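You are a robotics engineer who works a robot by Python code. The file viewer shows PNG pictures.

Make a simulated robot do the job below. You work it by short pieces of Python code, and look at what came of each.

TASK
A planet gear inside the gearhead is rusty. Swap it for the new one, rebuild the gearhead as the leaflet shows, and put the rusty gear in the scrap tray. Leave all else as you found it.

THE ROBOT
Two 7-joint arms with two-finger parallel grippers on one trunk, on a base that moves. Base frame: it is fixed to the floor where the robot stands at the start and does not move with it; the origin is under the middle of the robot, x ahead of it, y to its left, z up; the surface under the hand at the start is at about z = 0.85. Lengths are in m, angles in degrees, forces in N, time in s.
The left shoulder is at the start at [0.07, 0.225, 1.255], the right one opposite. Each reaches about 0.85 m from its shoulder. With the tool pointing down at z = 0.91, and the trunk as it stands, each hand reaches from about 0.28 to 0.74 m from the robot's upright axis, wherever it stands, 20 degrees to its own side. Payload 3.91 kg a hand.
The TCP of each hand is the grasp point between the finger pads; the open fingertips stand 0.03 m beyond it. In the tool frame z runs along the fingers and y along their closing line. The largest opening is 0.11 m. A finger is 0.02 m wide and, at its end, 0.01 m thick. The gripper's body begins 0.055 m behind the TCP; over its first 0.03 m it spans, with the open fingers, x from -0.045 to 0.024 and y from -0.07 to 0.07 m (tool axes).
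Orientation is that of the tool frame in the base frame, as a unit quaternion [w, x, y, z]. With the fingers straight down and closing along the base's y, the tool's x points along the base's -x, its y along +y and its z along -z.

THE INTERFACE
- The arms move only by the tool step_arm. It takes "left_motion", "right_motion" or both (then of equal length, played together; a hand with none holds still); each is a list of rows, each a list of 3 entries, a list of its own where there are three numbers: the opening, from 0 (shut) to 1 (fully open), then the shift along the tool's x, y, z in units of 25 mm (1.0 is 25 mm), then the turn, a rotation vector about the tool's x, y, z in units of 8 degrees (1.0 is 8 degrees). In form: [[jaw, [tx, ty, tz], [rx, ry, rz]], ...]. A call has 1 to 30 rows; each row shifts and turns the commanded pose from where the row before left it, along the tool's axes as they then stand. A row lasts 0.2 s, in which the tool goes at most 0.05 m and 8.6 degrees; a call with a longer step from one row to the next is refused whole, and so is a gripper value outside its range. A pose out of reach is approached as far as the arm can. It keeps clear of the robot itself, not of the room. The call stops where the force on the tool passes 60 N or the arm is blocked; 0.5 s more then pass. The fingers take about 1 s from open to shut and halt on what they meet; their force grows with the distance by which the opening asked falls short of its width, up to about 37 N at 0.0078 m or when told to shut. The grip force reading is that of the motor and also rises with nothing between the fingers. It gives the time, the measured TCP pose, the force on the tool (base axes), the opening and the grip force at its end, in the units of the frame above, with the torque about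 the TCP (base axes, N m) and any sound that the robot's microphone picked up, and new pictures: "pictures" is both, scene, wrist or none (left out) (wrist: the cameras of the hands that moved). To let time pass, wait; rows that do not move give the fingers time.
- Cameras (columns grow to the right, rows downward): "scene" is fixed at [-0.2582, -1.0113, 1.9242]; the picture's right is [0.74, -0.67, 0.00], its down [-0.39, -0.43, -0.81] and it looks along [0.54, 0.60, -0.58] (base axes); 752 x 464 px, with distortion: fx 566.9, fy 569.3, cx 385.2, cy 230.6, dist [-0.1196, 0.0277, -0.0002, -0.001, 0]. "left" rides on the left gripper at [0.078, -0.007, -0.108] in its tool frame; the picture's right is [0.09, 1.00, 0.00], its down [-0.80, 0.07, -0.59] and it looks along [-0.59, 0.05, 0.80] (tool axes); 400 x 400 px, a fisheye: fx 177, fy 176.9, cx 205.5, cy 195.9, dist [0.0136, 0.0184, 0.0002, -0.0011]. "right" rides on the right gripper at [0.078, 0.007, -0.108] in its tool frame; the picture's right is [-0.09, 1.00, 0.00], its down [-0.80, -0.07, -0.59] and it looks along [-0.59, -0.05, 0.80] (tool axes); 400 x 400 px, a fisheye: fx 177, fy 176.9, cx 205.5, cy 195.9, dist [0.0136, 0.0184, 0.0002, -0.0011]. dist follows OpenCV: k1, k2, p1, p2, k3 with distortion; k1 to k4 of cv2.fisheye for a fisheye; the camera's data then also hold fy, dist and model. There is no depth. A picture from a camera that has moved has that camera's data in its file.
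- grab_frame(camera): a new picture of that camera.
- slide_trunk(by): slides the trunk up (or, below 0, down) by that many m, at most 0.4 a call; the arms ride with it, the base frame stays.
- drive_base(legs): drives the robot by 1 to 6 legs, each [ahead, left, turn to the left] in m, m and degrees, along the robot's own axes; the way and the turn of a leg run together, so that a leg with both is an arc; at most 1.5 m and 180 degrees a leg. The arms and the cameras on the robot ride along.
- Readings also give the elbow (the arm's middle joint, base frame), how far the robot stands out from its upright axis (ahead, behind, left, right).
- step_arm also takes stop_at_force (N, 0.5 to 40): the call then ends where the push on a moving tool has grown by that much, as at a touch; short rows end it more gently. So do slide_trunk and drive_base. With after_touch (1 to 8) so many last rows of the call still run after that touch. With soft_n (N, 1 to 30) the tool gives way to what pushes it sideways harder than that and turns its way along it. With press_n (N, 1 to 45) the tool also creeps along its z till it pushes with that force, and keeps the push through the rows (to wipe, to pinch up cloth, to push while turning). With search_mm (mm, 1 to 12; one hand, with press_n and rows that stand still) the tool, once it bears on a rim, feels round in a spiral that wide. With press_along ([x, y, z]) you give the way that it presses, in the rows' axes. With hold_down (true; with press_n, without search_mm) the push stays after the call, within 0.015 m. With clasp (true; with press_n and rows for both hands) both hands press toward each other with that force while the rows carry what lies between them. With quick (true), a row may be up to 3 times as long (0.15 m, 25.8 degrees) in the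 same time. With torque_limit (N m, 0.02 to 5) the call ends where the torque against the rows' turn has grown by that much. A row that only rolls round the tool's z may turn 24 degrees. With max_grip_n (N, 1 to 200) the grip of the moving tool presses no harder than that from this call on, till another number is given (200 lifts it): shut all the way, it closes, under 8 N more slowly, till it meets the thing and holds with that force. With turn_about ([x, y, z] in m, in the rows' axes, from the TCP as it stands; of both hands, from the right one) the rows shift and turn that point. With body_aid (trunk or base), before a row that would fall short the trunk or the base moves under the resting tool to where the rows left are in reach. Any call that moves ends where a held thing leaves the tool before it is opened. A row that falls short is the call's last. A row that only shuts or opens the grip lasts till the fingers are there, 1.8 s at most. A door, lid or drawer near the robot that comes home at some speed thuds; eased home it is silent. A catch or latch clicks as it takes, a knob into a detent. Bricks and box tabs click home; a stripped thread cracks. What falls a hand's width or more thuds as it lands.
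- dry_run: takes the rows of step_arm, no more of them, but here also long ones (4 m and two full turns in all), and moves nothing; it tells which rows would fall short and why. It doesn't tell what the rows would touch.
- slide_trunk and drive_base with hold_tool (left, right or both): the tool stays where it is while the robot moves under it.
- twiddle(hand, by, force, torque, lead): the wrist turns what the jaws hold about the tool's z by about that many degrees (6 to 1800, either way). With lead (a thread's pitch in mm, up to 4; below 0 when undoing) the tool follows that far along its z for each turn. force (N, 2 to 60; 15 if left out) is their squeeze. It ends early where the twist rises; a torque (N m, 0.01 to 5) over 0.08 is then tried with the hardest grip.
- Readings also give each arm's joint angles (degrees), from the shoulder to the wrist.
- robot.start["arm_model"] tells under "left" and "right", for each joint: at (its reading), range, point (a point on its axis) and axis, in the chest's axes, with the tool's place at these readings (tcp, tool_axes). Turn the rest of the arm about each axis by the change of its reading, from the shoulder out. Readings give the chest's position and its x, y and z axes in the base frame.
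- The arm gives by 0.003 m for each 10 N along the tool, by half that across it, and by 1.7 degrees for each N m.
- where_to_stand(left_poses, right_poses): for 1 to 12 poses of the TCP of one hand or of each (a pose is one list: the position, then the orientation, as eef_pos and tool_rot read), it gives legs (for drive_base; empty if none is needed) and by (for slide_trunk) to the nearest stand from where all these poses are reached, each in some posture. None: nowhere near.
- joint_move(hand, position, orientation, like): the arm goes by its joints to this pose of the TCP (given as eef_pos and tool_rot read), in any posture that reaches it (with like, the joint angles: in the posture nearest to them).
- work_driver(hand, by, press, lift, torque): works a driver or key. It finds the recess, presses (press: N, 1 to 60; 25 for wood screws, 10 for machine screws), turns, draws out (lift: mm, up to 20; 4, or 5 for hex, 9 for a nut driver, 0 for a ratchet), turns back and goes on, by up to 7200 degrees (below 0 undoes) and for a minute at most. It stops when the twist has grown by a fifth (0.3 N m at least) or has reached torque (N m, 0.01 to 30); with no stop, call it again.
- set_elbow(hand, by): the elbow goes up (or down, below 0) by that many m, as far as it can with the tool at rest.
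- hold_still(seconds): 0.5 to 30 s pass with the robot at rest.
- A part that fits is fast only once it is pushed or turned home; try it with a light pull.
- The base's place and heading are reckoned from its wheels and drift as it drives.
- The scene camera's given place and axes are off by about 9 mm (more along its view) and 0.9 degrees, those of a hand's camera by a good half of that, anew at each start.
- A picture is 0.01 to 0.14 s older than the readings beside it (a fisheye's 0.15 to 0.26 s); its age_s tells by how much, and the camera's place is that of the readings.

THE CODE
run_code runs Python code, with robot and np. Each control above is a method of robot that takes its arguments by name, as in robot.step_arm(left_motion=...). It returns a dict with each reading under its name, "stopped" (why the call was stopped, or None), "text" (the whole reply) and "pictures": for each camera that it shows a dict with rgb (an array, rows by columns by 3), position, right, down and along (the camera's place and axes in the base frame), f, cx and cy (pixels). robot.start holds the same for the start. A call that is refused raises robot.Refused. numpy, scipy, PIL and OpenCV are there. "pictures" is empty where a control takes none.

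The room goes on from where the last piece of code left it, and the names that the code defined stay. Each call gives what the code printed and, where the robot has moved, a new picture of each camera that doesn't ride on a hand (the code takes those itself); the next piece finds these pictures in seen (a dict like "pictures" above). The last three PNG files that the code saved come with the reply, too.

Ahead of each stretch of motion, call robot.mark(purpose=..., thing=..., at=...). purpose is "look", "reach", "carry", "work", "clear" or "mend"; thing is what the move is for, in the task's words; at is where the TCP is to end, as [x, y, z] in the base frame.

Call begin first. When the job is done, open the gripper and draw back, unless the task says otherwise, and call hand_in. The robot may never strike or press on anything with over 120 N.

Request:
begin()

```text
The code runs in /workdir/runs/start0.
time: 0.0
left_eef_pos: [0.4958, 0.1824, 1.1243]
left_tool_rot: [0.0, -0.001, 1.0, -0.001]
left_ft_force: [0.0, 0.4, -0.5]
left_wrist_torque: [-0.04, -0.01, 0.0]
left_finger_gap: 0.1102
left_gripper_force: 0.1
left_joint angles: [126.2, 35.5, -115.0, 97.7, -83.8, 28.1, 147.3]
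left_elbow: [0.284, 0.3827, 1.4006]
right_eef_pos: [0.4406, -0.2609, 1.151]
right_tool_rot: [0.0, 0.0, 1.0, 0.0]
right_ft_force: [0.0, -0.3, 0.6]
right_wrist_torque: [0.01, -0.02, -0.01]
right_finger_gap: 0.1098
right_gripper_force: 0.1
right_joint angles: [-23.2, 140.2, 33.7, 113.1, -68.5, 40.3, 146.4]
right_elbow: [0.1781, -0.4104, 1.4664]
trunk travel left (down, up): [-0.75, 0.19]
robot x, y, heading: [0.0027, -0.0001, -0.2]
stands out: [0.547, 0.265, 0.461, 0.489]
chest position: [0.0046, -0.0005, 1.2554]
chest axes: [[1.0, 0.0, -0.0039], [0.0, 1.0, 0.0003], [0.0039, -0.0003, 1.0]]
at 0 s; pictures: scene
```

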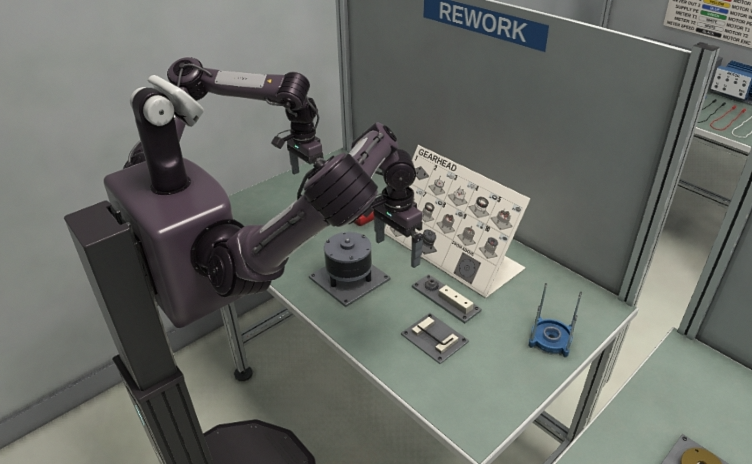

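```python
from PIL import Image
import cv2, json
print(robot.start.keys())
print(robot.start['text'])
for c in ['scene','left','right']:
    r=robot.grab_frame(camera=c)
    p=r['pictures'][c]
    print({k:v for k,v in p.items() if k!='rgb'})
    im=Image.fromarray(p['rgb'])
    im.resize((im.width*2,im.height*2),Image.LANCZOS).save(f'{c}.png')
print(robot.start['arm_model'])
```

```text
dict_keys(['stopped', 'text', 'time', 'left_eef_pos', 'left_tool_rot', 'left_ft_force', 'left_wrist_torque', 'left_finger_gap', 'left_gripper_force', 'left_joint angles', 'left_elbow', 'right_eef_pos', 'right_tool_rot', 'right_ft_force', 'right_wrist_torque', 'right_finger_gap', 'right_gripper_force', 'right_joint angles', 'right_elbow', 'trunk travel left (down, up)', 'robot x, y, heading', 'stands out', 'chest position', 'chest axes', 'pictures', 'arm_model'])
time: 0.0
left_eef_pos: [0.4958, 0.1824, 1.1243]
left_tool_rot: [0.0, -0.001, 1.0, -0.001]
left_ft_force: [0.0, 0.4, -0.5]
left_wrist_torque: [-0.04, -0.01, 0.0]
left_finger_gap: 0.1102
left_gripper_force: 0.1
left_joint angles: [126.2, 35.5, -115.0, 97.7, -83.8, 28.1, 147.3]
left_elbow: [0.284, 0.3827, 1.4006]
right_eef_pos: [0.4406, -0.2609, 1.151]
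right_tool_rot: [0.0, 0.0, 1.0, 0.0]
right_ft_force: [0.0, -0.3, 0.6]
right_wrist_torque: [0.01, -0.02, -0.01]
right_finger_gap: 0.1098
right_gripper_force: 0.1
right_joint angles: [-23.2, 140.2, 33.7, 113.1, -68.5, 40.3, 146.4]
right_elbow: [0.1781, -0.4104, 1.4664]
trunk travel left (down, up): [-0.75, 0.19]
robot x, y, heading: [0.0027, -0.0001, -0.2]
stands out: [0.547, 0.265, 0.461, 0.489]
chest position: [0.0046, -0.0005, 1.2554]
chest axes: [[1.0, 0.0, -0.0039], [0.0, 1.0, 0.0003], [0.0039, -0.0003, 1.0]]
{'position': array([-0.2582, -1.0113,  1.9242]), 'right': array([ 0.7437, -0.6685,  0.    ]), 'down': array([-0.3907, -0.4347, -0.8114]), 'along': array([ 0.5424,  0.6035, -0.5844]), 'f': 566.9, 'cx': 385.2, 'cy': 230.6, 'fy': 569.3, 'dist': array([-0.1196,  0.0277, -0.0002, -0.001 ,  0.    ]), 'model': 'radial', 'age_s': 0.127}
{'position': array([0.4166, 0.1765, 1.233 ]), 'right': array([-8.660e-02,  9.962e-01,  4.000e-04]), 'down': array([0.8028, 0.0696, 0.5922]), 'along': array([ 0.59  ,  0.0517, -0.8058]), 'f': 177.0, 'cx': 205.5, 'cy': 195.9, 'fy': 176.9, 'dist': array([ 0.0136,  0.0184,  0.0002, -0.0011]), 'model': 'fisheye', 'age_s': 0.194}
{'position': array([ 0.3638, -0.2552,  1.2624]), 'right': array([8.88e-02, 9.96e-01, 5.00e-04]), 'down': array([ 0.8015, -0.0718,  0.5936]), 'along': array([ 0.5913, -0.0523, -0.8047]), 'f': 177.0, 'cx': 205.5, 'cy': 195.9, 'fy': 176.9, 'dist': array([ 0.0136,  0.0184,  0.0002, -0.0011]), 'model': 'fisheye', 'age_s': 0.185}
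{'left': {'at': [126.23, 35.48, -115.01, 97.66, -83.76, 28.08, 147.29], 'range': [[-66.0, 170.0], [-23.0, 147.0], [-147.0, 147.0], [2.0, 144.0], [-84.0, 84.0], [-115.0, 115.0], [-172.0, 172.0]], 'point': [[0.0651, 0.1554, 0.0004], [0.0651, 0.2254, 0.0004], [0.124, 0.2776, 0.0439], [0.275, 0.3847, 0.145], [0.4554, 0.1638, 0.1284], [0.4855, 0.1828, 0.0624], [0.4859, 0.1828, 0.0074]], 'axis': [[0.0, -1.0, 0.0003], [-0.5942, 0.0002, 0.8043], [-0.655, -0.5805, -0.4837], [0.3412, 0.344, -0.8748], [-0.7391, -0.4769, -0.4758], [-0.5403, 0.8414, -0.0041], [-0.0071, 0.0003, 1.0]], 'slides': [False, False, False, False, False, False, False], 'tcp': [0.4869, 0.1828, -0.1276], 'tool_axes': [[-1.0, 0.0001, -0.0071], [0.0001, 1.0, -0.0003], [0.0071, -0.0003, -1.0]]}, 'right': {'at': [-23.23, 140.15, 33.73, 113.12, -68.48, 40.27, 146.42], 'range': [[-66.0, 170.0], [-23.0, 147.0], [-147.0, 147.0], [2.0, 144.0], [-84.0, 84.0], [-115.0, 115.0], [-172.0, 172.0]], 'point': [[0.0651, -0.1546, 0.0005], [0.0651, -0.2246, 0.0005], [0.0921, -0.2823, 0.0641], [0.1731, -0.4083, 0.2126], [0.3893, -0.2333, 0.1472], [0.4301, -0.2601, 0.0903], [0.4305, -0.2602, 0.0353]], 'axis': [[0.0, -1.0, 0.0003], [-0.9205, 0.0001, 0.3907], [0.3, -0.6405, 0.7069], [-0.303, 0.6387, 0.7073], [0.6311, -0.4217, 0.6511], [0.5532, 0.8331, 0.0034], [0.007, -0.0006, -1.0]], 'slides': [False, False, False, False, False, False, False], 'tcp': [0.4314, -0.2602, -0.0997], 'tool_axes': [[-1.0, 0.0, -0.007], [0.0, 1.0, -0.0006], [0.007, -0.0006, -1.0]]}}
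at 0 s; pictures: scene.png, left.png, right.png
```

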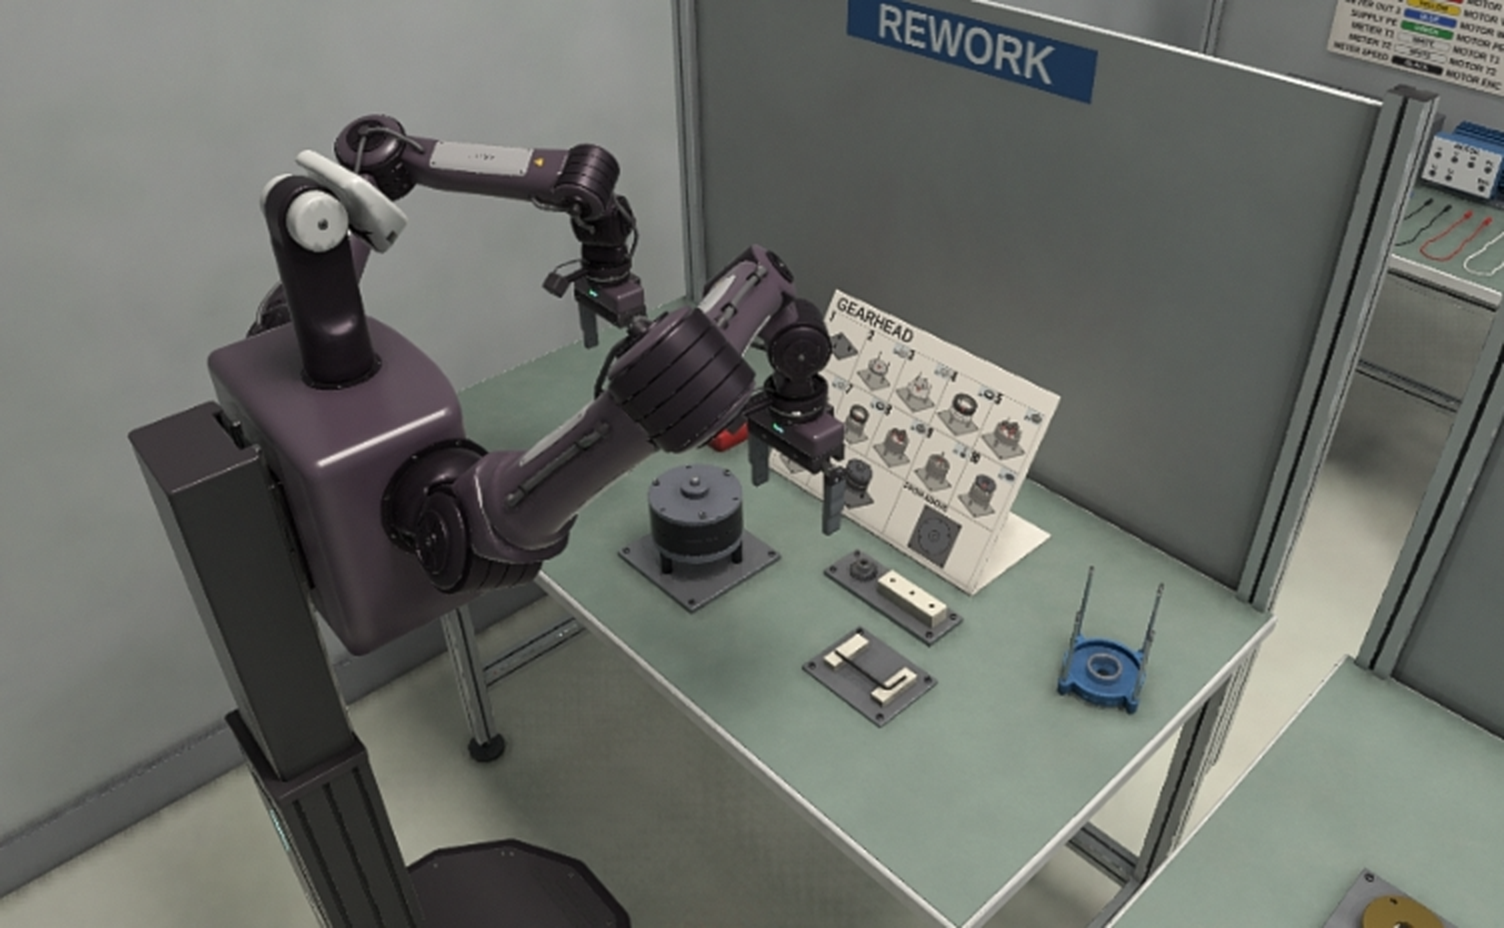

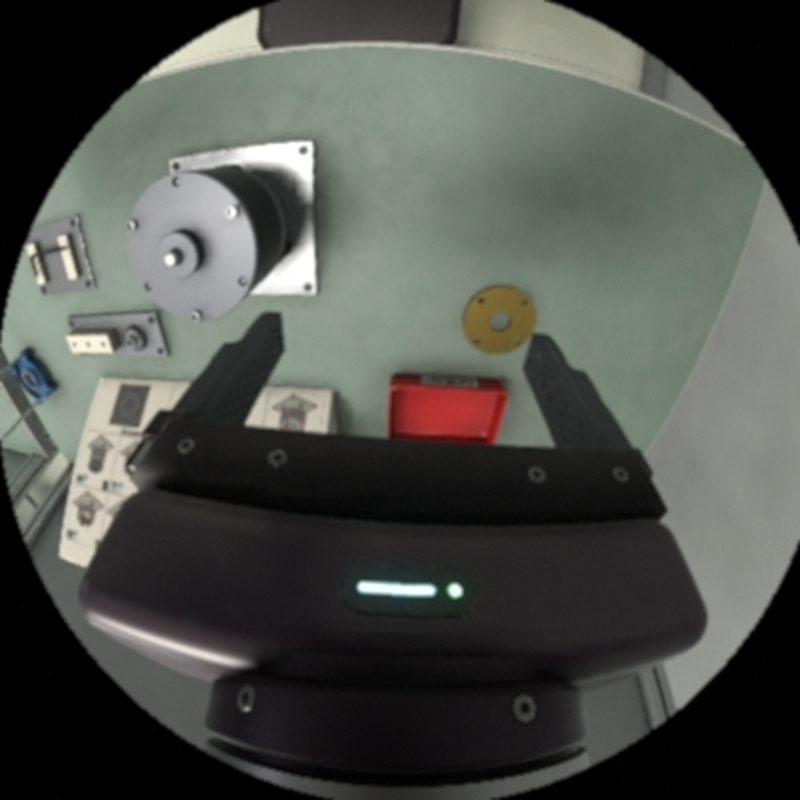

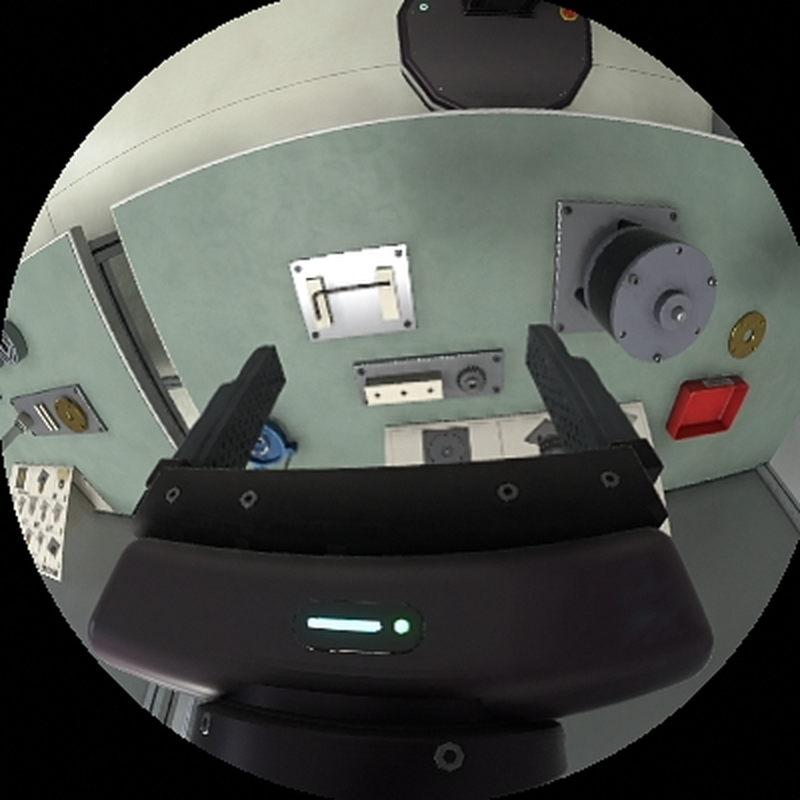

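```python
from scipy.spatial.transform import Rotation as Rot
def grab(c):
    return robot.grab_frame(camera=c)['pictures'][c]
def avg(c,n=8):
    ps=[grab(c) for _ in range(n)]
    p=dict(ps[-1]); p['rgb']=np.mean([q['rgb'].astype(float) for q in ps],0).clip(0,255).astype(np.uint8)
    return p
def Rc(p): return np.stack([p['right'],p['down'],p['along']],1)
def Kc(p): return np.array([[p['f'],0,p['cx']],[0,p['fy'],p['cy']],[0,0,1.]])
def proj(p,X):
    X=np.asarray(X,float); sh=X.shape
    Y=(X.reshape(-1,3)-p['position'])@Rc(p)
    d=np.asarray(p['dist'])
    if p['model']=='fisheye':
        r=np.hypot(Y[:,0],Y[:,1]); th=np.arctan2(r,Y[:,2])
        td=th*(1+d[0]*th**2+d[1]*th**4+d[2]*th**6+d[3]*th**8)
        s=td/np.maximum(r,1e-12)
        x=Y[:,0]*s;y=Y[:,1]*s
    else:
        a=Y[:,0]/Y[:,2];b=Y[:,1]/Y[:,2];r2=a*a+b*b
        k=1+d[0]*r2+d[1]*r2**2+d[4]*r2**3
        x=a*k+2*d[2]*a*b+d[3]*(r2+2*a*a); y=b*k+d[2]*(r2+2*b*b)+2*d[3]*a*b
    return np.stack([x*p['f']+p['cx'],y*p['fy']+p['cy']],1).reshape(sh[:-1]+(2,))
def ray(p,uv):
    uv=np.asarray(uv,float).reshape(-1,2)
    d=np.asarray(p['dist'],float)
    if p['model']=='fisheye':
        x=(uv[:,0]-p['cx'])/p['f'];y=(uv[:,1]-p['cy'])/p['fy'];td=np.hypot(x,y);th=td.copy()
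        for _ in range(20):
            f=th*(1+d[0]*th**2+d[1]*th**4+d[2]*th**6+d[3]*th**8)-td
            th-=f/(1+3*d[0]*th**2+5*d[1]*th**4+7*d[2]*th**6+9*d[3]*th**8)
        s=np.sin(th)/np.maximum(td,1e-12)
        v=np.stack([x*s,y*s,np.cos(th)],1)
    else:
        u=cv2.undistortPoints(uv.reshape(-1,1,2),Kc(p),d).reshape(-1,2)
        v=np.c_[u,np.ones(len(u))]; v/=np.linalg.norm(v,axis=1)[:,None]
    return v@Rc(p).T
def onz(p,uv,z):
    v=ray(p,uv); t=(z-p['position'][2])/v[:,2]
    return (p['position']+v*t[:,None]).squeeze()
def tri(obs):
    A=np.zeros((3,3));b=np.zeros(3)
    for p,uv in obs:
        v=ray(p,uv)[0];M=np.eye(3)-np.outer(v,v);A+=M;b+=M@p['position']
    X=np.linalg.solve(A,b)
    return X,[np.round(proj(p,X)-np.array(uv),2) for p,uv in obs]
def crop(p,x0,y0,x1,y1,s,name,grid=0):
    im=cv2.resize(p['rgb'][y0:y1,x0:x1],None,fx=s,fy=s,interpolation=cv2.INTER_CUBIC)
    if grid:
        for x in range((x0//grid+1)*grid,x1,grid):
            X=int((x-x0+.5)*s); cv2.line(im,(X,0),(X,8),(255,255,0),1); cv2.putText(im,str(x),(X-12,20),0,.4,(255,255,0),1)
        for y in range((y0//grid+1)*grid,y1,grid):
            Y=int((y-y0+.5)*s); cv2.line(im,(0,Y),(8,Y),(255,255,0),1); cv2.putText(im,str(y),(10,Y+4),0,.4,(255,255,0),1)
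    Image.fromarray(im).save(name); return im
S0=avg('scene');L0=avg('left');R0=avg('right')
crop(S0,380,135,540,305,7,'a.png',20)
crop(S0,295,215,495,375,6,'b.png',20)
crop(R0,130,85,400,240,5,'c.png',20)
```

```text
at 0 s; pictures: a.png, b.png, c.png
```

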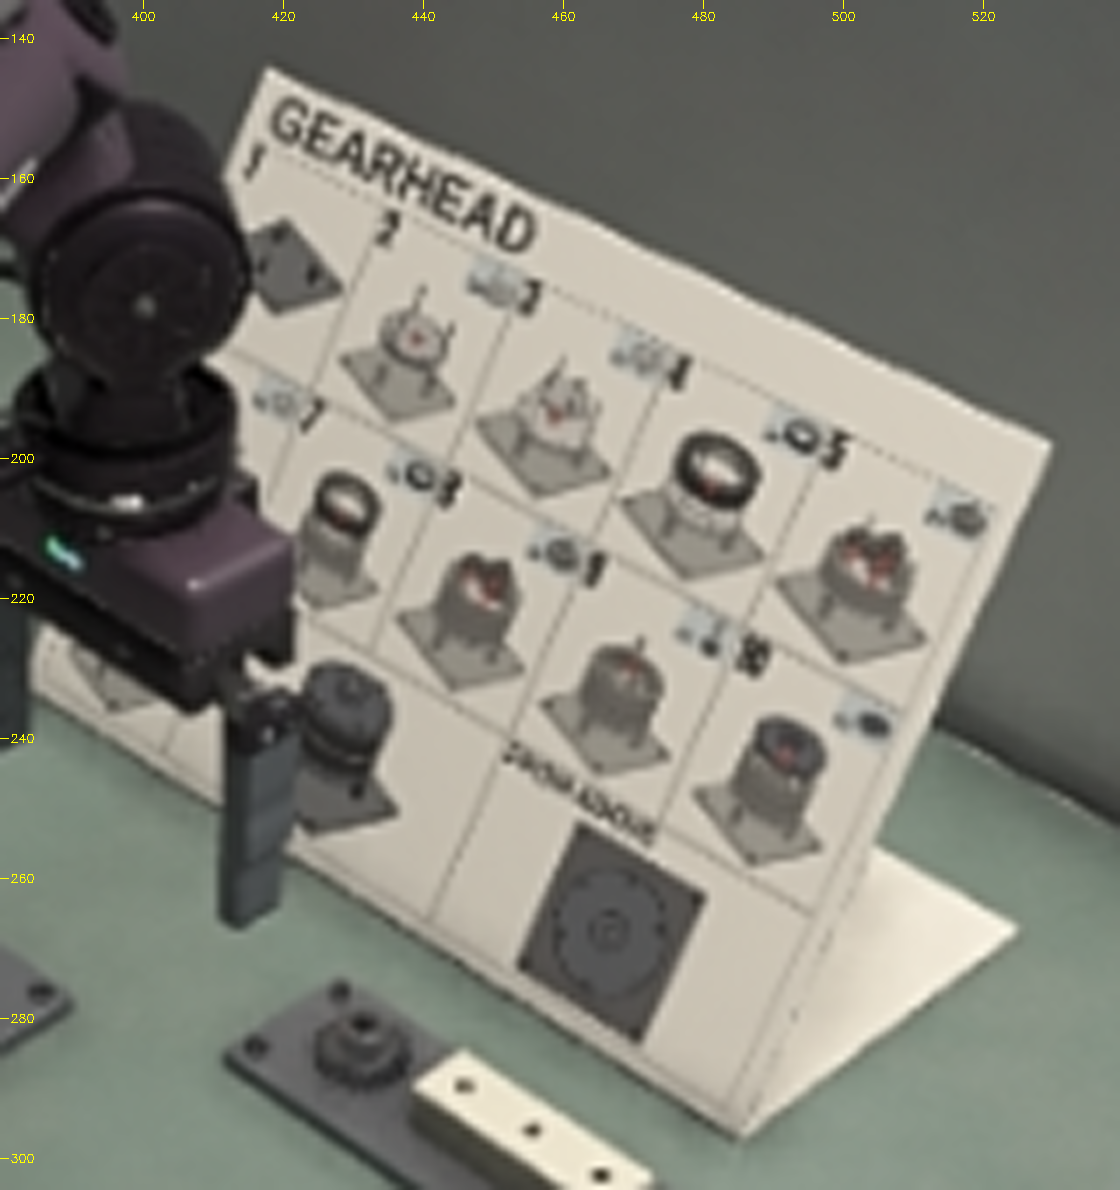

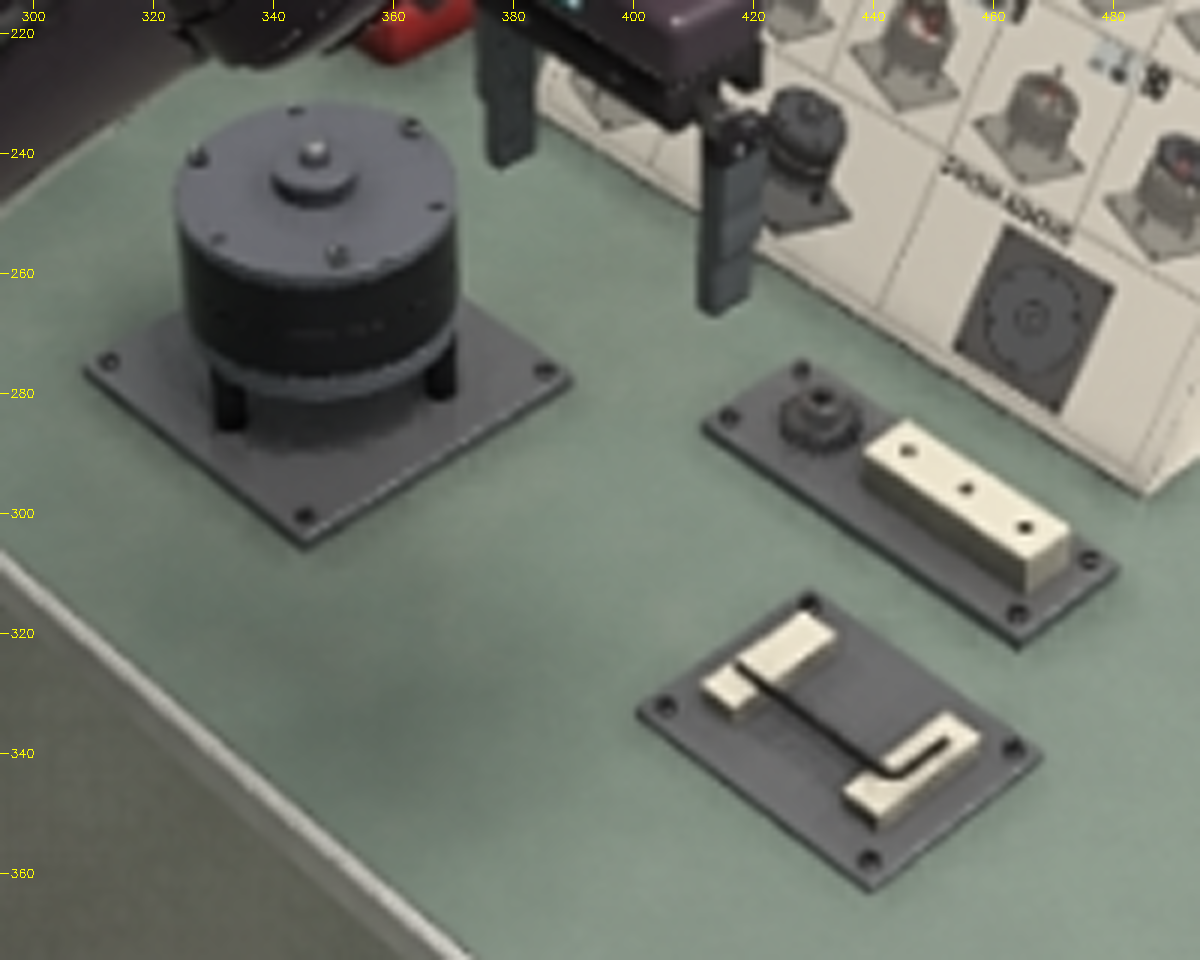

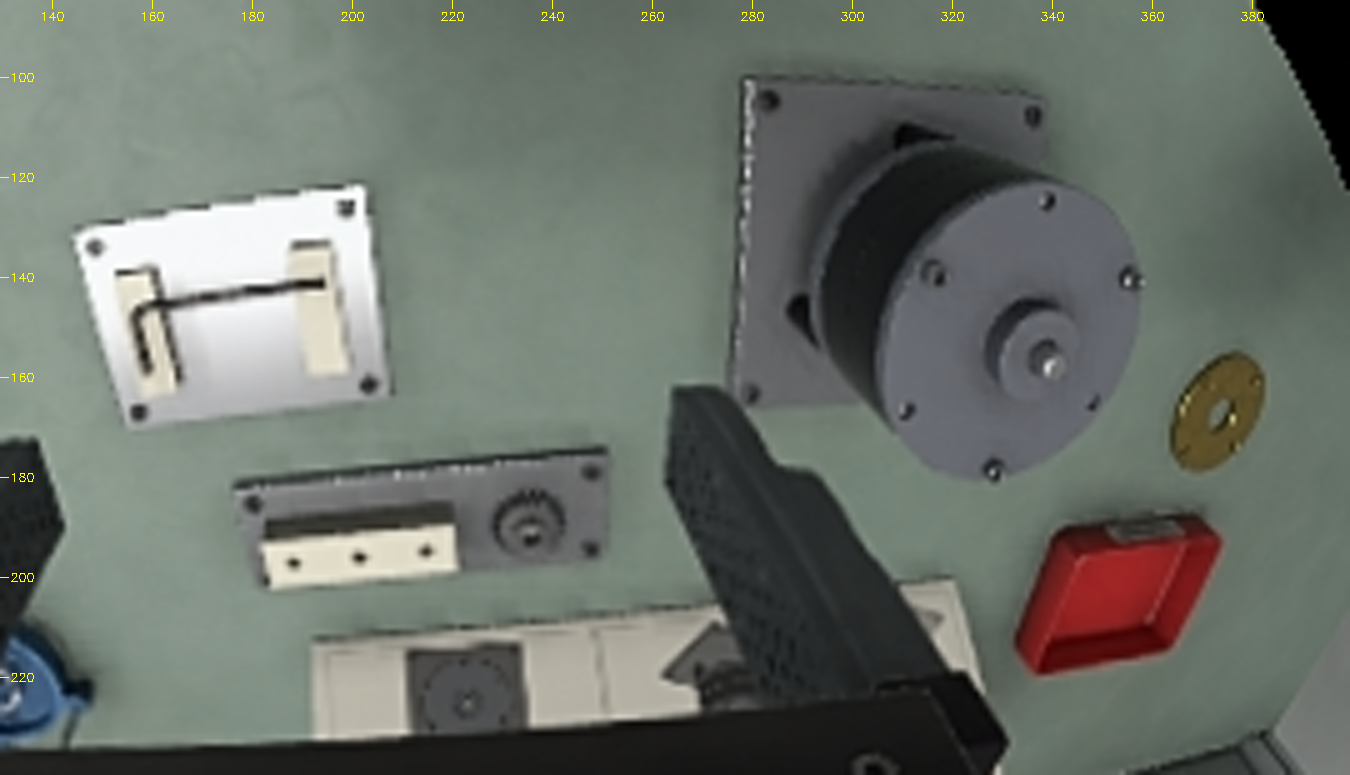

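```python
crop(L0,0,55,180,220,6,'a.png',10)
crop(L0,170,120,290,230,8,'b.png',10)
def c2p(x,y,x0,y0,s): return (x/s-0.5+x0+0.5/s,y/s-0.5+y0+0.5/s)
Sb=lambda x,y:c2p(x,y,295,215,6); Rb=lambda x,y:c2p(x,y,130,85,5); Sa=lambda x,y:c2p(x,y,380,135,7)
pts={'shaft':((315,150),(1050,366)),'scrA':((337,256),(933,271)),'scrB':((198,157),(1130,279)),'scrC':((410,128),(993,469)),
'plate1':((304,516),(769,100)),'plate2':((109,361),(1033,115)),'plate3':((545,370),(751,393)),
'h1':((907,451),(426,551)),'h2':((965,488),(359,557)),'h3':((1025,527),(293,563)),'gear':((821,397),(531,533)),
'keytip':((738,666),(324,284)),'keyend':((948,741),(146,374)),'keybend':((895,777),(135,308)),
'kp1':((665,705),(346,208)),'kp2':((809,601),(369,384)),'kp3':((1013,748),(139,412)),'kp4':((869,860),(95,247)),
'leafBR':((1146,495),(313,645))}
for k,(s,r) in pts.items():
    X,e=tri([(S0,Sb(*s)),(R0,Rb(*r))]);print(k,X.round(4),e)
```

```text
shaft [ 0.478  -0.0351  1.0219] [array([-1.16, -1.42]), array([-2.57, -0.33])]
scrA [ 0.456  -0.0746  0.9949] [array([-1.53, -0.86]), array([-2.36,  0.73])]
scrB [0.4482 0.0107 1.0068] [array([-0.57, -1.24]), array([-1.73, -0.67])]
scrC [ 0.5337 -0.0318  1.0035] [array([-1.67, -0.99]), array([-2.45,  0.53])]
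plate1 [ 0.417  -0.0914  0.8753] [array([-1.66, -0.61]), array([-1.75,  1.02])]
plate2 [0.4092 0.0435 0.8888] [array([-1.2 , -1.35]), array([-2.01,  0.  ])]
plate3 [ 0.5724 -0.0806  0.8635] [array([-1.76,  0.2 ]), array([-1.16,  1.48])]
h1 [ 0.6422 -0.2556  0.8851] [array([-0.65,  0.43]), array([-0.2 ,  0.79])]
h2 [ 0.6424 -0.2913  0.8861] [array([-0.67,  0.49]), array([-0.18,  0.83])]
h3 [ 0.6432 -0.3268  0.8861] [array([-0.66,  0.51]), array([-0.16,  0.83])]
gear [ 0.6413 -0.1994  0.8803] [array([-1.25,  0.89]), array([-0.36,  1.57])]
keytip [ 0.4954 -0.2934  0.8752] [array([-1.14,  0.36]), array([-0.56,  1.2 ])]
keyend [ 0.5303 -0.385   0.8755] [array([-0.82,  0.42]), array([-0.29,  0.9 ])]
keybend [ 0.4971 -0.3837  0.8758] [array([-1.42,  0.68]), array([-0.52,  1.56])]
kp1 [ 0.4636 -0.2808  0.8641] [array([-1.38,  0.3 ]), array([-0.76,  1.36])]
kp2 [ 0.5542 -0.2785  0.8638] [array([-1.25,  0.58]), array([-0.51,  1.37])]
kp3 [ 0.5575 -0.3983  0.8617] [array([-0.94,  0.56]), array([-0.29,  1.04])]
kp4 [ 0.4665 -0.4005  0.8632] [array([-1.05,  0.4 ]), array([-0.42,  1.06])]
leafBR [ 0.7298 -0.3295  0.8546] [array([-0.41,  0.3 ]), array([-0.1 ,  0.45])]
at 0 s; pictures: a.png, b.png
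```

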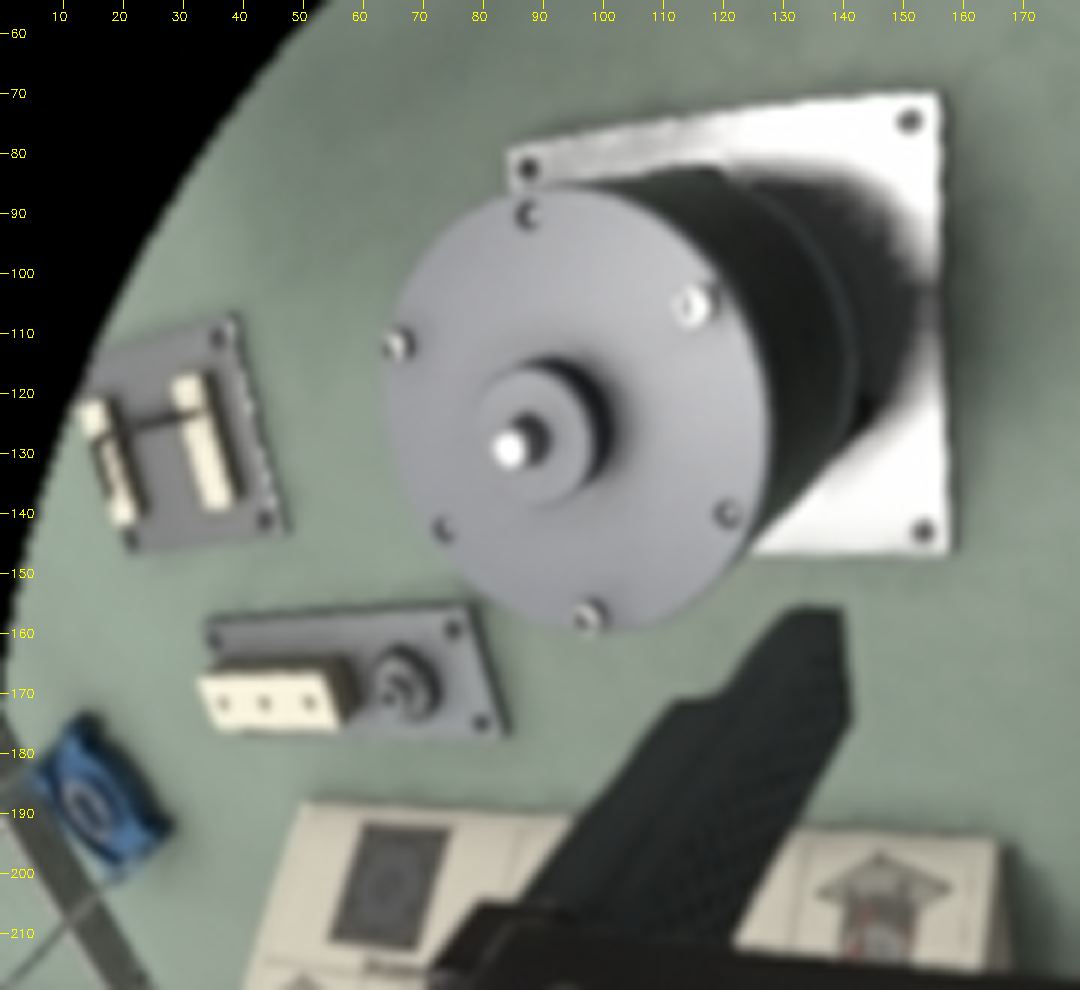

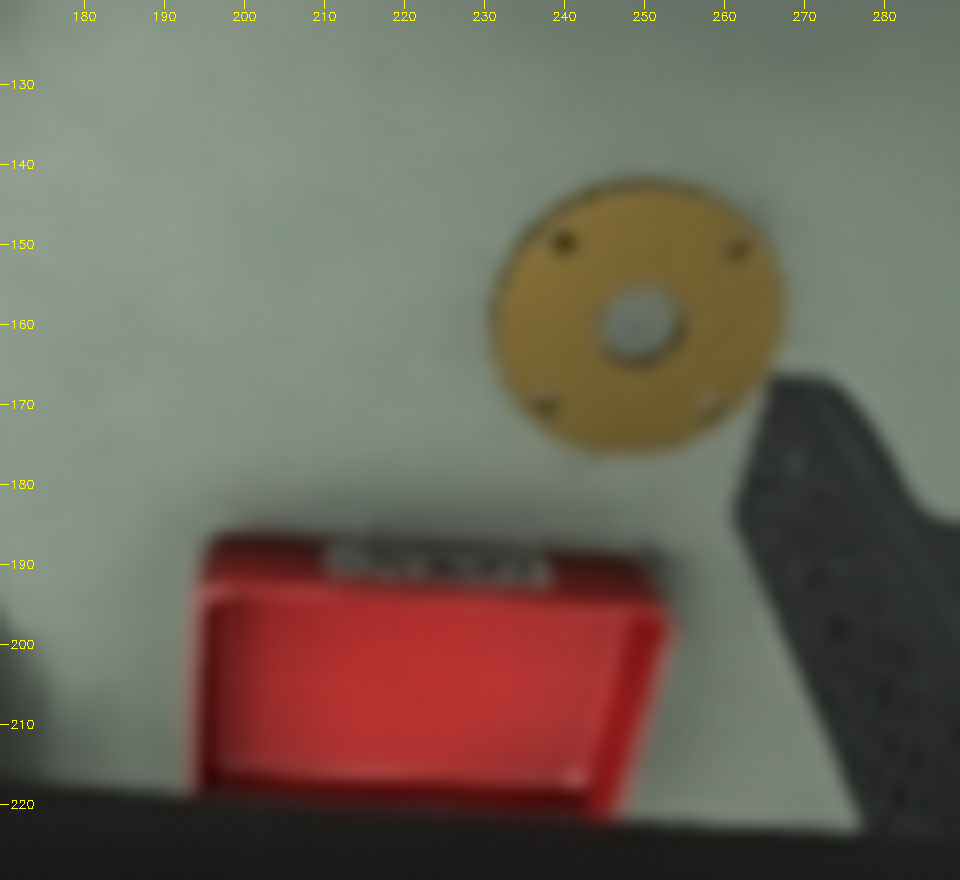

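```python
La=lambda x,y:c2p(x,y,0,55,6)
pts3={'shaft':((315,150),(1050,366),(510,449)),'scrA':((337,256),(933,271),(397,345)),'scrB':((198,157),(1130,279),(692,305)),'scrC':((410,128),(993,469),(587,619)),
'plate1':((304,516),(769,100),(528,168)),'plate2':((109,361),(1033,115),(909,121)),
'h1':((907,451),(426,551),(309,703)),'h2':((965,488),(359,557),(264,703)),'h3':((1025,527),(293,563),(224,703)),'gear':((821,397),(531,533),(392,693)),
'kp1':((665,705),(346,208),(219,338)),'kp2':((809,601),(369,384),(265,519)),'leafBR':((1146,495),(313,645),(303,802))}
for k,(s,r,l) in pts3.items():
    X,e=tri([(S0,Sb(*s)),(R0,Rb(*r)),(L0,La(*l))]);X2,e2=tri([(R0,Rb(*r)),(L0,La(*l))]);print(k,X.round(4),X2.round(4),e2)
print('leafBL',tri([(R0,Rb(953,578)),(L0,La(997,842))]))
print('TR',[ (y,(S0['position']+ray(S0,Sa(1052,443))[0]*((y-S0['position'][1])/ray(S0,Sa(1052,443))[0][1])).round(3)) for y in (-0.33,)])
print('TL',[ (y,(S0['position']+ray(S0,Sa(267,67))[0]*((y-S0['position'][1])/ray(S0,Sa(267,67))[0][1])).round(3)) for y in (0.04,0.06)])
print('tray',onz(L0,[(195,192),(253,196),(193,222)],0.885), 'disc',onz(L0,(249,159.5),0.855))

ST=dict(robot.start)
def upd(r):
    for k,v in r.items():
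        if k!='pictures': ST[k]=v
    return r
def q2R(q): return Rot.from_quat([q[1],q[2],q[3],q[0]])
def R2q(R):
    q=R.as_quat(); return [float(q[3]),float(q[0]),float(q[1]),float(q[2])]
def pose(h): return np.array(ST[h+'_eef_pos'],float),q2R(ST[h+'_tool_rot'])
DOWN=Rot.from_matrix(np.diag([-1.,1,-1]))
def Rz(a): return Rot.from_euler('z',a,degrees=True)
def Ry(a): return Rot.from_euler('y',a,degrees=True)
def Rx(a): return Rot.from_euler('x',a,degrees=True)
def down(yaw=0,pitch=0): return Rz(yaw)*Ry(-pitch)*DOWN
JAW={'left':1.0,'right':1.0}
def mkpath(p0,R0_,j0,wps,v=0.035,w=7.0,blend=0.03,n=None,ease=True):
    """wps: list of (pos,Rot,jaw); returns list of poses per row, corners rounded"""
    P=[np.array(p0,float)];Rs=[R0_];J=[j0]
    for p,R,j in wps:
        P.append(P[-1] if p is None else np.array(p,float));Rs.append(Rs[-1] if R is None else R);J.append(J[-1] if j is None else j)
    T=[0]
    for i in range(1,len(P)):
        T.append(T[-1]+max(np.linalg.norm(P[i]-P[i-1])/v,np.degrees((Rs[i-1].inv()*Rs[i]).magnitude())/w,1e-3))
    T=np.array(T)
    def at(t):
        t=min(max(t,0),T[-1]);i=min(max(np.searchsorted(T,t),1),len(T)-1);u=(t-T[i-1])/(T[i]-T[i-1])
        return P[i-1]*(1-u)+P[i]*u, Rs[i-1]*Rot.from_rotvec((Rs[i-1].inv()*Rs[i]).as_rotvec()*u), J[i-1]*(1-u)+J[i]*u
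    def sm(t):
        p,R,j=at(t)
        for i in range(1,len(P)-1):
            b=min(blend/v,(T[i]-T[i-1])/2,(T[i+1]-T[i])/2)
            if b>0 and abs(t-T[i])<b:
                u=(t-T[i]+b)/(2*b);a=at(T[i]-b)[0];c=at(T[i]+b)[0]
                p=(1-u)**2*a+2*u*(1-u)*P[i]+u*u*c
        return p,R,j
    if n is None: n=max(1,int(np.ceil(T[-1]+(1.2 if ease and T[-1]>1 else 0))))
    wts=np.ones(n)
    if ease and n>=4: wts[0]=.6;wts[-1]=.45;wts[-2]=.85
    ts=np.cumsum(wts)/wts.sum()*T[-1]
    return [sm(t) for t in ts]
def torows(p,R,path):
    rows=[]
    for q,Q,j in path:
        rows.append([float(np.clip(j,0,1)),(R.inv().apply(q-p)/0.025).tolist(),(np.degrees((R.inv()*Q).as_rotvec())/8).tolist()])
        p,R=q,Q
    return rows
def plan(h,wps,**k):
    p,R=pose(h); return torows(p,R,mkpath(p,R,JAW[h],wps,**k))
def show(r,hs=('left','right')):
    print('t',r.get('time'),'stopped:',r.get('stopped'))
    for h in hs:
        p,R=pose(h);M=R.as_matrix()
        print(' ',h,p.round(4),'z',M[:,2].round(3),'y',M[:,1].round(3),'gap',ST[h+'_finger_gap'],'grip',ST[h+'_gripper_force'],'F',ST[h+'_ft_force'],'T',ST[h+'_wrist_torque'],'J',ST[h+'_joint angles'])
    std=('time','left_','right_','trunk travel','robot x','stands out','chest')
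    for l in r['text'].split('\n'):
        if not l.startswith(std) or 'mean' in l: print('   >',l)
def run(left=None,right=None,quiet=False,**k):
    n=max(len(left or []),len(right or []))
    for i in range(0,n,30):
        a={}
        for h,rw in (('left',left),('right',right)):
            if rw:
                rw=rw+[[rw[-1][0],[0,0,0],[0,0,0]]]*(n-len(rw))
                a[h+'_motion']=rw[i:i+30]; JAW[h]=rw[i:i+30][-1][0]
        r=upd(robot.step_arm(**a,**k))
        if r['stopped']: break
    if not quiet: show(r,[h for h,rw in (('left',left),('right',right)) if rw])
    return r
def go(h,wps,pk={},**k): return run(**{h:plan(h,wps,**pk)},**k)
def dry(h,wps,**k):
    rows=plan(h,wps,**k)
    if len(rows)>30: rows=plan(h,wps,n=30)
    r=robot.dry_run(**{h+'_motion':rows}); print(h,len(rows),r['text']); return r
CAM={'left':np.array([0.078,-0.007,-0.108]),'right':np.array([0.078,0.007,-0.108])}
for pit in (45,60):
    R=down(0,pit); c=np.array([0.60,-0.17,1.07]); p=c-R.apply(CAM['right']); print(p)
    dry('right',[(p,R,1)])
```

```text
shaft [ 0.4893 -0.0096  0.9957] [ 0.4851 -0.0057  0.9965] [array([ 0.33, -2.63]), array([-0.39,  3.29])]
scrA [ 0.4605 -0.0598  0.9767] [ 0.4563 -0.0566  0.9756] [array([ 0.34, -2.39]), array([-0.22,  2.65])]
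scrB [0.458  0.0407 0.9793] [0.4537 0.0447 0.9794] [array([ 0.44, -2.15]), array([-0.39,  3.  ])]
scrC [ 0.5478 -0.0077  0.977 ] [ 0.5432 -0.0046  0.9778] [array([ 0.15, -2.46]), array([-0.43,  2.98])]
plate1 [ 0.4154 -0.084   0.8651] [ 0.4112 -0.0813  0.8629] [array([ 0.34, -2.07]), array([-0.18,  2.19])]
plate2 [0.412  0.0645 0.8677] [0.4072 0.0688 0.8662] [array([ 0.39, -1.52]), array([-0.33,  1.98])]
h1 [ 0.6357 -0.2563  0.8852] [ 0.6316 -0.2543  0.8851] [array([ 0.09, -2.51]), array([-0.38,  2.23])]
h2 [ 0.6362 -0.2916  0.8855] [ 0.6321 -0.2895  0.8853] [array([ 0.09, -2.53]), array([-0.38,  2.2 ])]
h3 [ 0.6374 -0.3268  0.8849] [ 0.6333 -0.3247  0.8844] [array([ 0.1 , -2.58]), array([-0.39,  2.19])]
gear [ 0.6335 -0.2006  0.8808] [ 0.6282 -0.1983  0.8801] [array([ 0.09, -2.55]), array([-0.39,  2.38])]
kp1 [ 0.4601 -0.2788  0.8591] [ 0.4566 -0.2783  0.8553] [array([ 0.15, -2.54]), array([-0.15,  2.16])]
kp2 [ 0.5501 -0.2772  0.8598] [ 0.5465 -0.2762  0.8569] [array([ 0.13, -2.65]), array([-0.3,  2.3])]
leafBR [ 0.7201 -0.3308  0.8565] [ 0.7134 -0.3264  0.8591] [array([ 0.1 , -2.59]), array([-0.45,  2.28])]
leafBL (array([0.70234593, 0.09420648, 0.86110319]), [array([ 0.02, -1.86]), array([-0.35,  2.27])])
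TR [(-0.33, array([ 0.871, -0.33 ,  1.122]))]
TL [(0.04, array([0.816, 0.04 , 1.157])), (0.06, array([0.836, 0.06 , 1.142]))]
tray [[0.66198268 0.17267161 0.885     ]
 [0.66146759 0.31710148 0.885     ]
 [0.76359902 0.17218326 0.885     ]] disc [0.57774797 0.29417121 0.855     ]
[ 0.73152186 -0.177       1.0487868 ]
right 11 right hand would fall short: row 9, 10, 11 (row 9: joint 1, 2 at its end (1 is at the shoulder); short by 0.012 m and 1.0 degrees; another posture of the arm reaches the last pose; with body_aid the robot looks for a place from which the rows are in reach)
[ 0.73253074 -0.177       1.08354998]
right 11 right hand would fall short: row 11 (row 11: joint 1, 2 at its end (1 is at the shoulder); short by 0.013 m and 2.0 degrees; another posture of the arm reaches the last pose; with body_aid the robot looks for a place from which the rows are in reach)
at 0 s; pictures: scene
```

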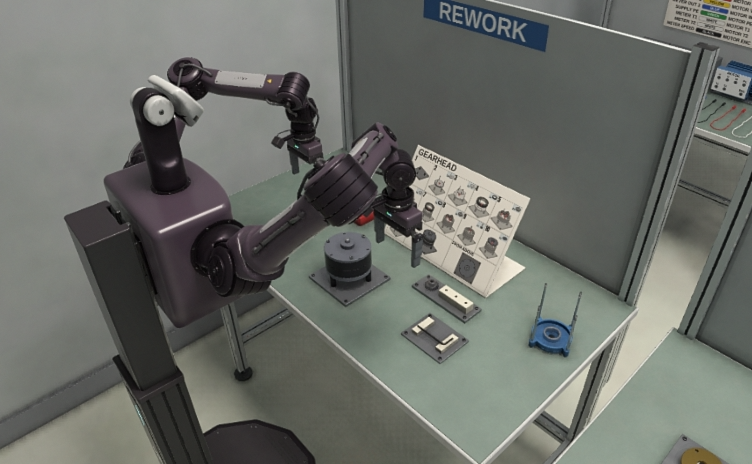

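```python
from scipy.optimize import least_squares
AM=robot.start['arm_model']
def fk(h,q,chest=None,allp=False):
    m=AM[h];R=np.eye(3);t=np.zeros(3);pts=[]
    for i in range(7):
        a=np.array(m['axis'][i]);a=a/np.linalg.norm(a);p=np.array(m['point'][i])
        pts.append(R@p+t)
        Q=cv2.Rodrigues(a*np.radians(q[i]-m['at'][i]))[0]
        t=R@(p-Q@p)+t;R=R@Q
    c=np.array(ST['chest position']) if chest is None else np.array(chest)
    C=np.array(ST['chest axes']).T
    p=C@(R@np.array(m['tcp'])+t)+c; M=C@R@np.array(m['tool_axes']).T
    if allp: return p,M,[C@x+c for x in pts]
    return p,M
def ik(h,p,R,q0,chest=None,wc=0.0005,wq=0.0):
    rg=np.array(AM[h]['range']);mid=rg.mean(1);hw=(rg[:,1]-rg[:,0])/2;M0=R.as_matrix()
    def f(q):
        x,M=fk(h,q,chest)
        return np.r_[(x-p)*10,cv2.Rodrigues(M0.T@M)[0].ravel()*2,wc*20*((q-mid)/hw)**3,wq*(q-q0)]
    s=least_squares(f,np.clip(q0,rg[:,0]+.1,rg[:,1]-.1),bounds=(rg[:,0],rg[:,1]),max_nfev=80)
    return s.x,np.linalg.norm(s.fun[:6])
def iks(h,p,R,chest=None,n=14):
    rg=np.array(AM[h]['range']);out=[];rs=np.random.RandomState(0)
    for i in range(n):
        q,e=ik(h,np.array(p),R,rs.uniform(rg[:,0],rg[:,1]),chest)
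        if e<0.01 and not any(np.abs(q-o).max()<12 for o in out): out.append(q)
    for q in out:
        print('   ',q.round(0),'margin',np.minimum(q-rg[:,0],rg[:,1]-q).min().round(0),'elbow',fk(h,q,chest,True)[2][3].round(2))
    return out
for h in ('left','right'): print(fk(h,ST[h+'_joint angles'])[0],ST[h+'_eef_pos'])
for dz in (0,0.1,0.18):
    ch=np.array(ST['chest position'])+[0,0,dz]
    print('dz',dz)
    for nm,h,p,R in [('leaf','right',(0.73,-0.15,1.07),down(0,55)),('key','right',(0.49,-0.33,0.89),down(90)),('gh','right',(0.49,-0.01,0.98),down(0)),('drive','left',(0.49,-0.01,1.07),down(0))]:
        print(nm);iks(h,p,R,ch,8)
```

```text
[0.49061945 0.18242221 1.12569321] [0.4958, 0.1824, 1.1243]
[ 0.43561051 -0.26081667  1.15411509] [0.4406, -0.2609, 1.151]
dz 0
leaf
    [ 41.  15. -24.  84. -17. -64.  43.] margin 38.0 elbow [ 0.27 -0.29  1.05]
    [ 65.  33. -59.  81. -42. -50.  95.] margin 42.0 elbow [ 0.31 -0.37  1.16]
    [ 37.   7. -18.  85.  -3. -65.  22.] margin 30.0 elbow [ 0.26 -0.26  1.03]
key
    [-64. 138.  28.  94. -45.  16.  49.] margin 2.0 elbow [ 0.28 -0.42  1.34]
    [110. -16. 140.  94.  45.  16. 103.] margin 7.0 elbow [ 0.35 -0.16  1.34]
    [  13.    3.   13.   97.    1. -111. -104.] margin 4.0 elbow [ 0.16 -0.25  0.97]
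gh
    [ 127.   -5. -143.   93.  -32.   34. -172.] margin 0.0 elbow [ 0.32 -0.19  1.42]
drive
    [ 137.   -5. -138.   92.  -36.   45. -172.] margin 0.0 elbow [0.29 0.19 1.46]
dz 0.1
leaf
    [ 38.  20. -36.  78.  -8. -52.  46.] margin 43.0 elbow [ 0.26 -0.32  1.14]
    [ 55.  31. -63.  77. -21. -46.  82.] margin 54.0 elbow [ 0.29 -0.37  1.21]
    [ 28.  -8.  -6.  77.  16. -50. -10.] margin 15.0 elbow [ 0.23 -0.18  1.1 ]
key
    [ 91. -15. 135.  81.  46.   7. 112.] margin 8.0 elbow [ 0.36 -0.16  1.35]
    [ 11.   1.  20.  84. -25. -96. -85.] margin 19.0 elbow [ 0.15 -0.24  1.07]
gh
    [  21.   -6.  -34.   86.   25. -108.   10.] margin 7.0 elbow [ 0.19 -0.19  1.08]
drive
    [ 124.   -7. -141.   89.  -34.   34. -172.] margin 0.0 elbow [0.32 0.18 1.51]
dz 0.18
leaf
    [ 38.  21. -46.  68.  -2. -41.  51.] margin 44.0 elbow [ 0.26 -0.32  1.22]
    [ 49.  27. -65.  68.  -7. -40.  72.] margin 50.0 elbow [ 0.28 -0.34  1.26]
    [ 28.   4. -19.  68.   7. -40.  14.] margin 27.0 elbow [ 0.23 -0.24  1.18]
    [ 26. -11.  -1.  67.  12. -37. -12.] margin 12.0 elbow [ 0.22 -0.17  1.18]
key
    [ 24.  29. -17.  58. -68. -55. -20.] margin 16.0 elbow [ 0.19 -0.36  1.2 ]
    [ 44. -19.  64.  58.  68. -39. 159.] margin 4.0 elbow [ 0.28 -0.15  1.23]
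    [ 75. -14. 127.  65.  47.   2. 123.] margin 9.0 elbow [ 0.35 -0.17  1.35]
    [ 15.  14.   9.  64. -51. -76. -52.] margin 33.0 elbow [ 0.16 -0.3   1.16]
    [ 18.  20.   1.  60. -62. -69. -37.] margin 22.0 elbow [ 0.18 -0.33  1.17]
gh
    [ 16.  -8. -26.  77.  -0. -95.  27.] margin 15.0 elbow [ 0.17 -0.17  1.16]
drive
    [ 113.  -11. -146.   84.  -31.   28. -172.] margin 0.0 elbow [0.35 0.16 1.53]
    [  23.   -7.  -36.   84.   25. -109.   12.] margin 6.0 elbow [0.2  0.18 1.17]
at 0 s; pictures: none, as the robot has not moved
```

```python
q0=np.array(ST['right_joint angles'])
for dz in (0.0,0.17):
  ch=np.array(ST['chest position'])+[0,0,dz]
  R=down(0,55); c=np.array([0.595,-0.13,1.09]); p=c-R.apply(CAM['right']); print(p)
  for qi in ([38,21,-46,68,-2,-41,51],[60,40,-80,68,-10,-40,90]):
    q1,e=ik('right',p,R,np.array(qi,float),ch,wq=0.001);print(q1.round(),e)
    for u in np.linspace(0,1,7):
        x,M,pts=fk('right',q0*(1-u)+q1*u,ch,True);print('  ',x.round(2),M[:,2].round(2),pts[3].round(2))
# leaflet plane
BR=np.array([0.717,-0.329,0.855]);BL=np.array([0.705,0.092,0.855])
for y in (-0.335,-0.325,-0.32):
    v=ray(S0,Sa(1052,443))[0];print((S0['position']+v*((y-S0['position'][1])/v[1])).round(3))
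for y in (0.09,0.1):
    v=ray(S0,Sa(267,67))[0];print((S0['position']+v*((y-S0['position'][1])/v[1])).round(3))
```

```text
[ 0.72820738 -0.137       1.0919476 ]
[ 44.  15. -26.  85. -22. -67.  48.] 0.002548382257973647
   [ 0.44 -0.26  1.15] [ 0. -0. -1.] [ 0.18 -0.41  1.47]
   [ 0.51 -0.35  1.19] [ 0.43  0.14 -0.89] [ 0.12 -0.48  1.4 ]
   [ 0.56 -0.44  1.18] [ 0.73  0.12 -0.67] [ 0.09 -0.52  1.3 ]
   [ 0.6  -0.48  1.14] [ 0.87  0.02 -0.5 ] [ 0.1  -0.52  1.2 ]
   [ 0.66 -0.44  1.09] [ 0.89 -0.07 -0.45] [ 0.15 -0.47  1.11]
   [ 0.71 -0.32  1.06] [ 0.86 -0.07 -0.5 ] [ 0.22 -0.4   1.06]
   [ 0.73 -0.14  1.09] [ 0.82 -0.   -0.57] [ 0.29 -0.29  1.06]
[ 71.  32. -63.  81. -47. -49. 103.] 0.0030024935682118558
   [ 0.44 -0.26  1.15] [ 0. -0. -1.] [ 0.18 -0.41  1.47]
   [ 0.49 -0.38  1.18] [ 0.35  0.07 -0.93] [ 0.11 -0.48  1.42]
   [ 0.51 -0.47  1.15] [ 0.57  0.06 -0.82] [ 0.08 -0.52  1.33]
   [ 0.55 -0.48  1.09] [ 0.67  0.06 -0.74] [ 0.1  -0.52  1.24]
   [ 0.62 -0.41  1.04] [ 0.71  0.07 -0.7 ] [ 0.16 -0.5   1.17]
   [ 0.69 -0.28  1.04] [ 0.74  0.06 -0.67] [ 0.25 -0.45  1.15]
   [ 0.73 -0.14  1.09] [ 0.82  0.   -0.57] [ 0.32 -0.37  1.18]
[ 0.72820738 -0.137       1.0919476 ]
[ 39.  21. -45.  72.  -4. -46.  51.] 0.00030396019367304666
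   [ 0.44 -0.26  1.32] [ 0. -0. -1.] [ 0.18 -0.41  1.64]
   [ 0.51 -0.36  1.34] [ 0.4   0.18 -0.9 ] [ 0.12 -0.48  1.57]
   [ 0.56 -0.45  1.32] [ 0.69  0.19 -0.7 ] [ 0.09 -0.52  1.48]
   [ 0.6  -0.49  1.24] [ 0.83  0.1  -0.55] [ 0.1  -0.52  1.38]
   [ 0.65 -0.45  1.15] [ 0.86  0.01 -0.5 ] [ 0.14 -0.48  1.29]
   [ 0.7  -0.32  1.09] [ 0.85 -0.02 -0.53] [ 0.2  -0.41  1.23]
   [ 0.73 -0.14  1.09] [ 0.82  0.   -0.57] [ 0.26 -0.32  1.21]
[ 61.  30. -79.  72. -15. -42.  90.] 0.000442372023272259
   [ 0.44 -0.26  1.32] [ 0. -0. -1.] [ 0.18 -0.41  1.64]
   [ 0.5  -0.38  1.33] [ 0.35  0.12 -0.93] [ 0.11 -0.48  1.58]
   [ 0.53 -0.48  1.29] [ 0.59  0.13 -0.8 ] [ 0.08 -0.52  1.5 ]
   [ 0.57 -0.5   1.19] [ 0.7   0.09 -0.71] [ 0.1  -0.52  1.4 ]
   [ 0.63 -0.42  1.11] [ 0.73  0.07 -0.68] [ 0.15 -0.5   1.32]
   [ 0.69 -0.29  1.07] [ 0.75  0.05 -0.66] [ 0.23 -0.44  1.29]
   [ 0.73 -0.14  1.09] [ 0.82  0.   -0.57] [ 0.31 -0.36  1.3 ]
[ 0.862 -0.335  1.128]
[ 0.879 -0.325  1.117]
[ 0.887 -0.32   1.111]
[0.867 0.09  1.12 ]
[0.877 0.1   1.113]
at 0 s; pictures: none, as the robot has not moved
```

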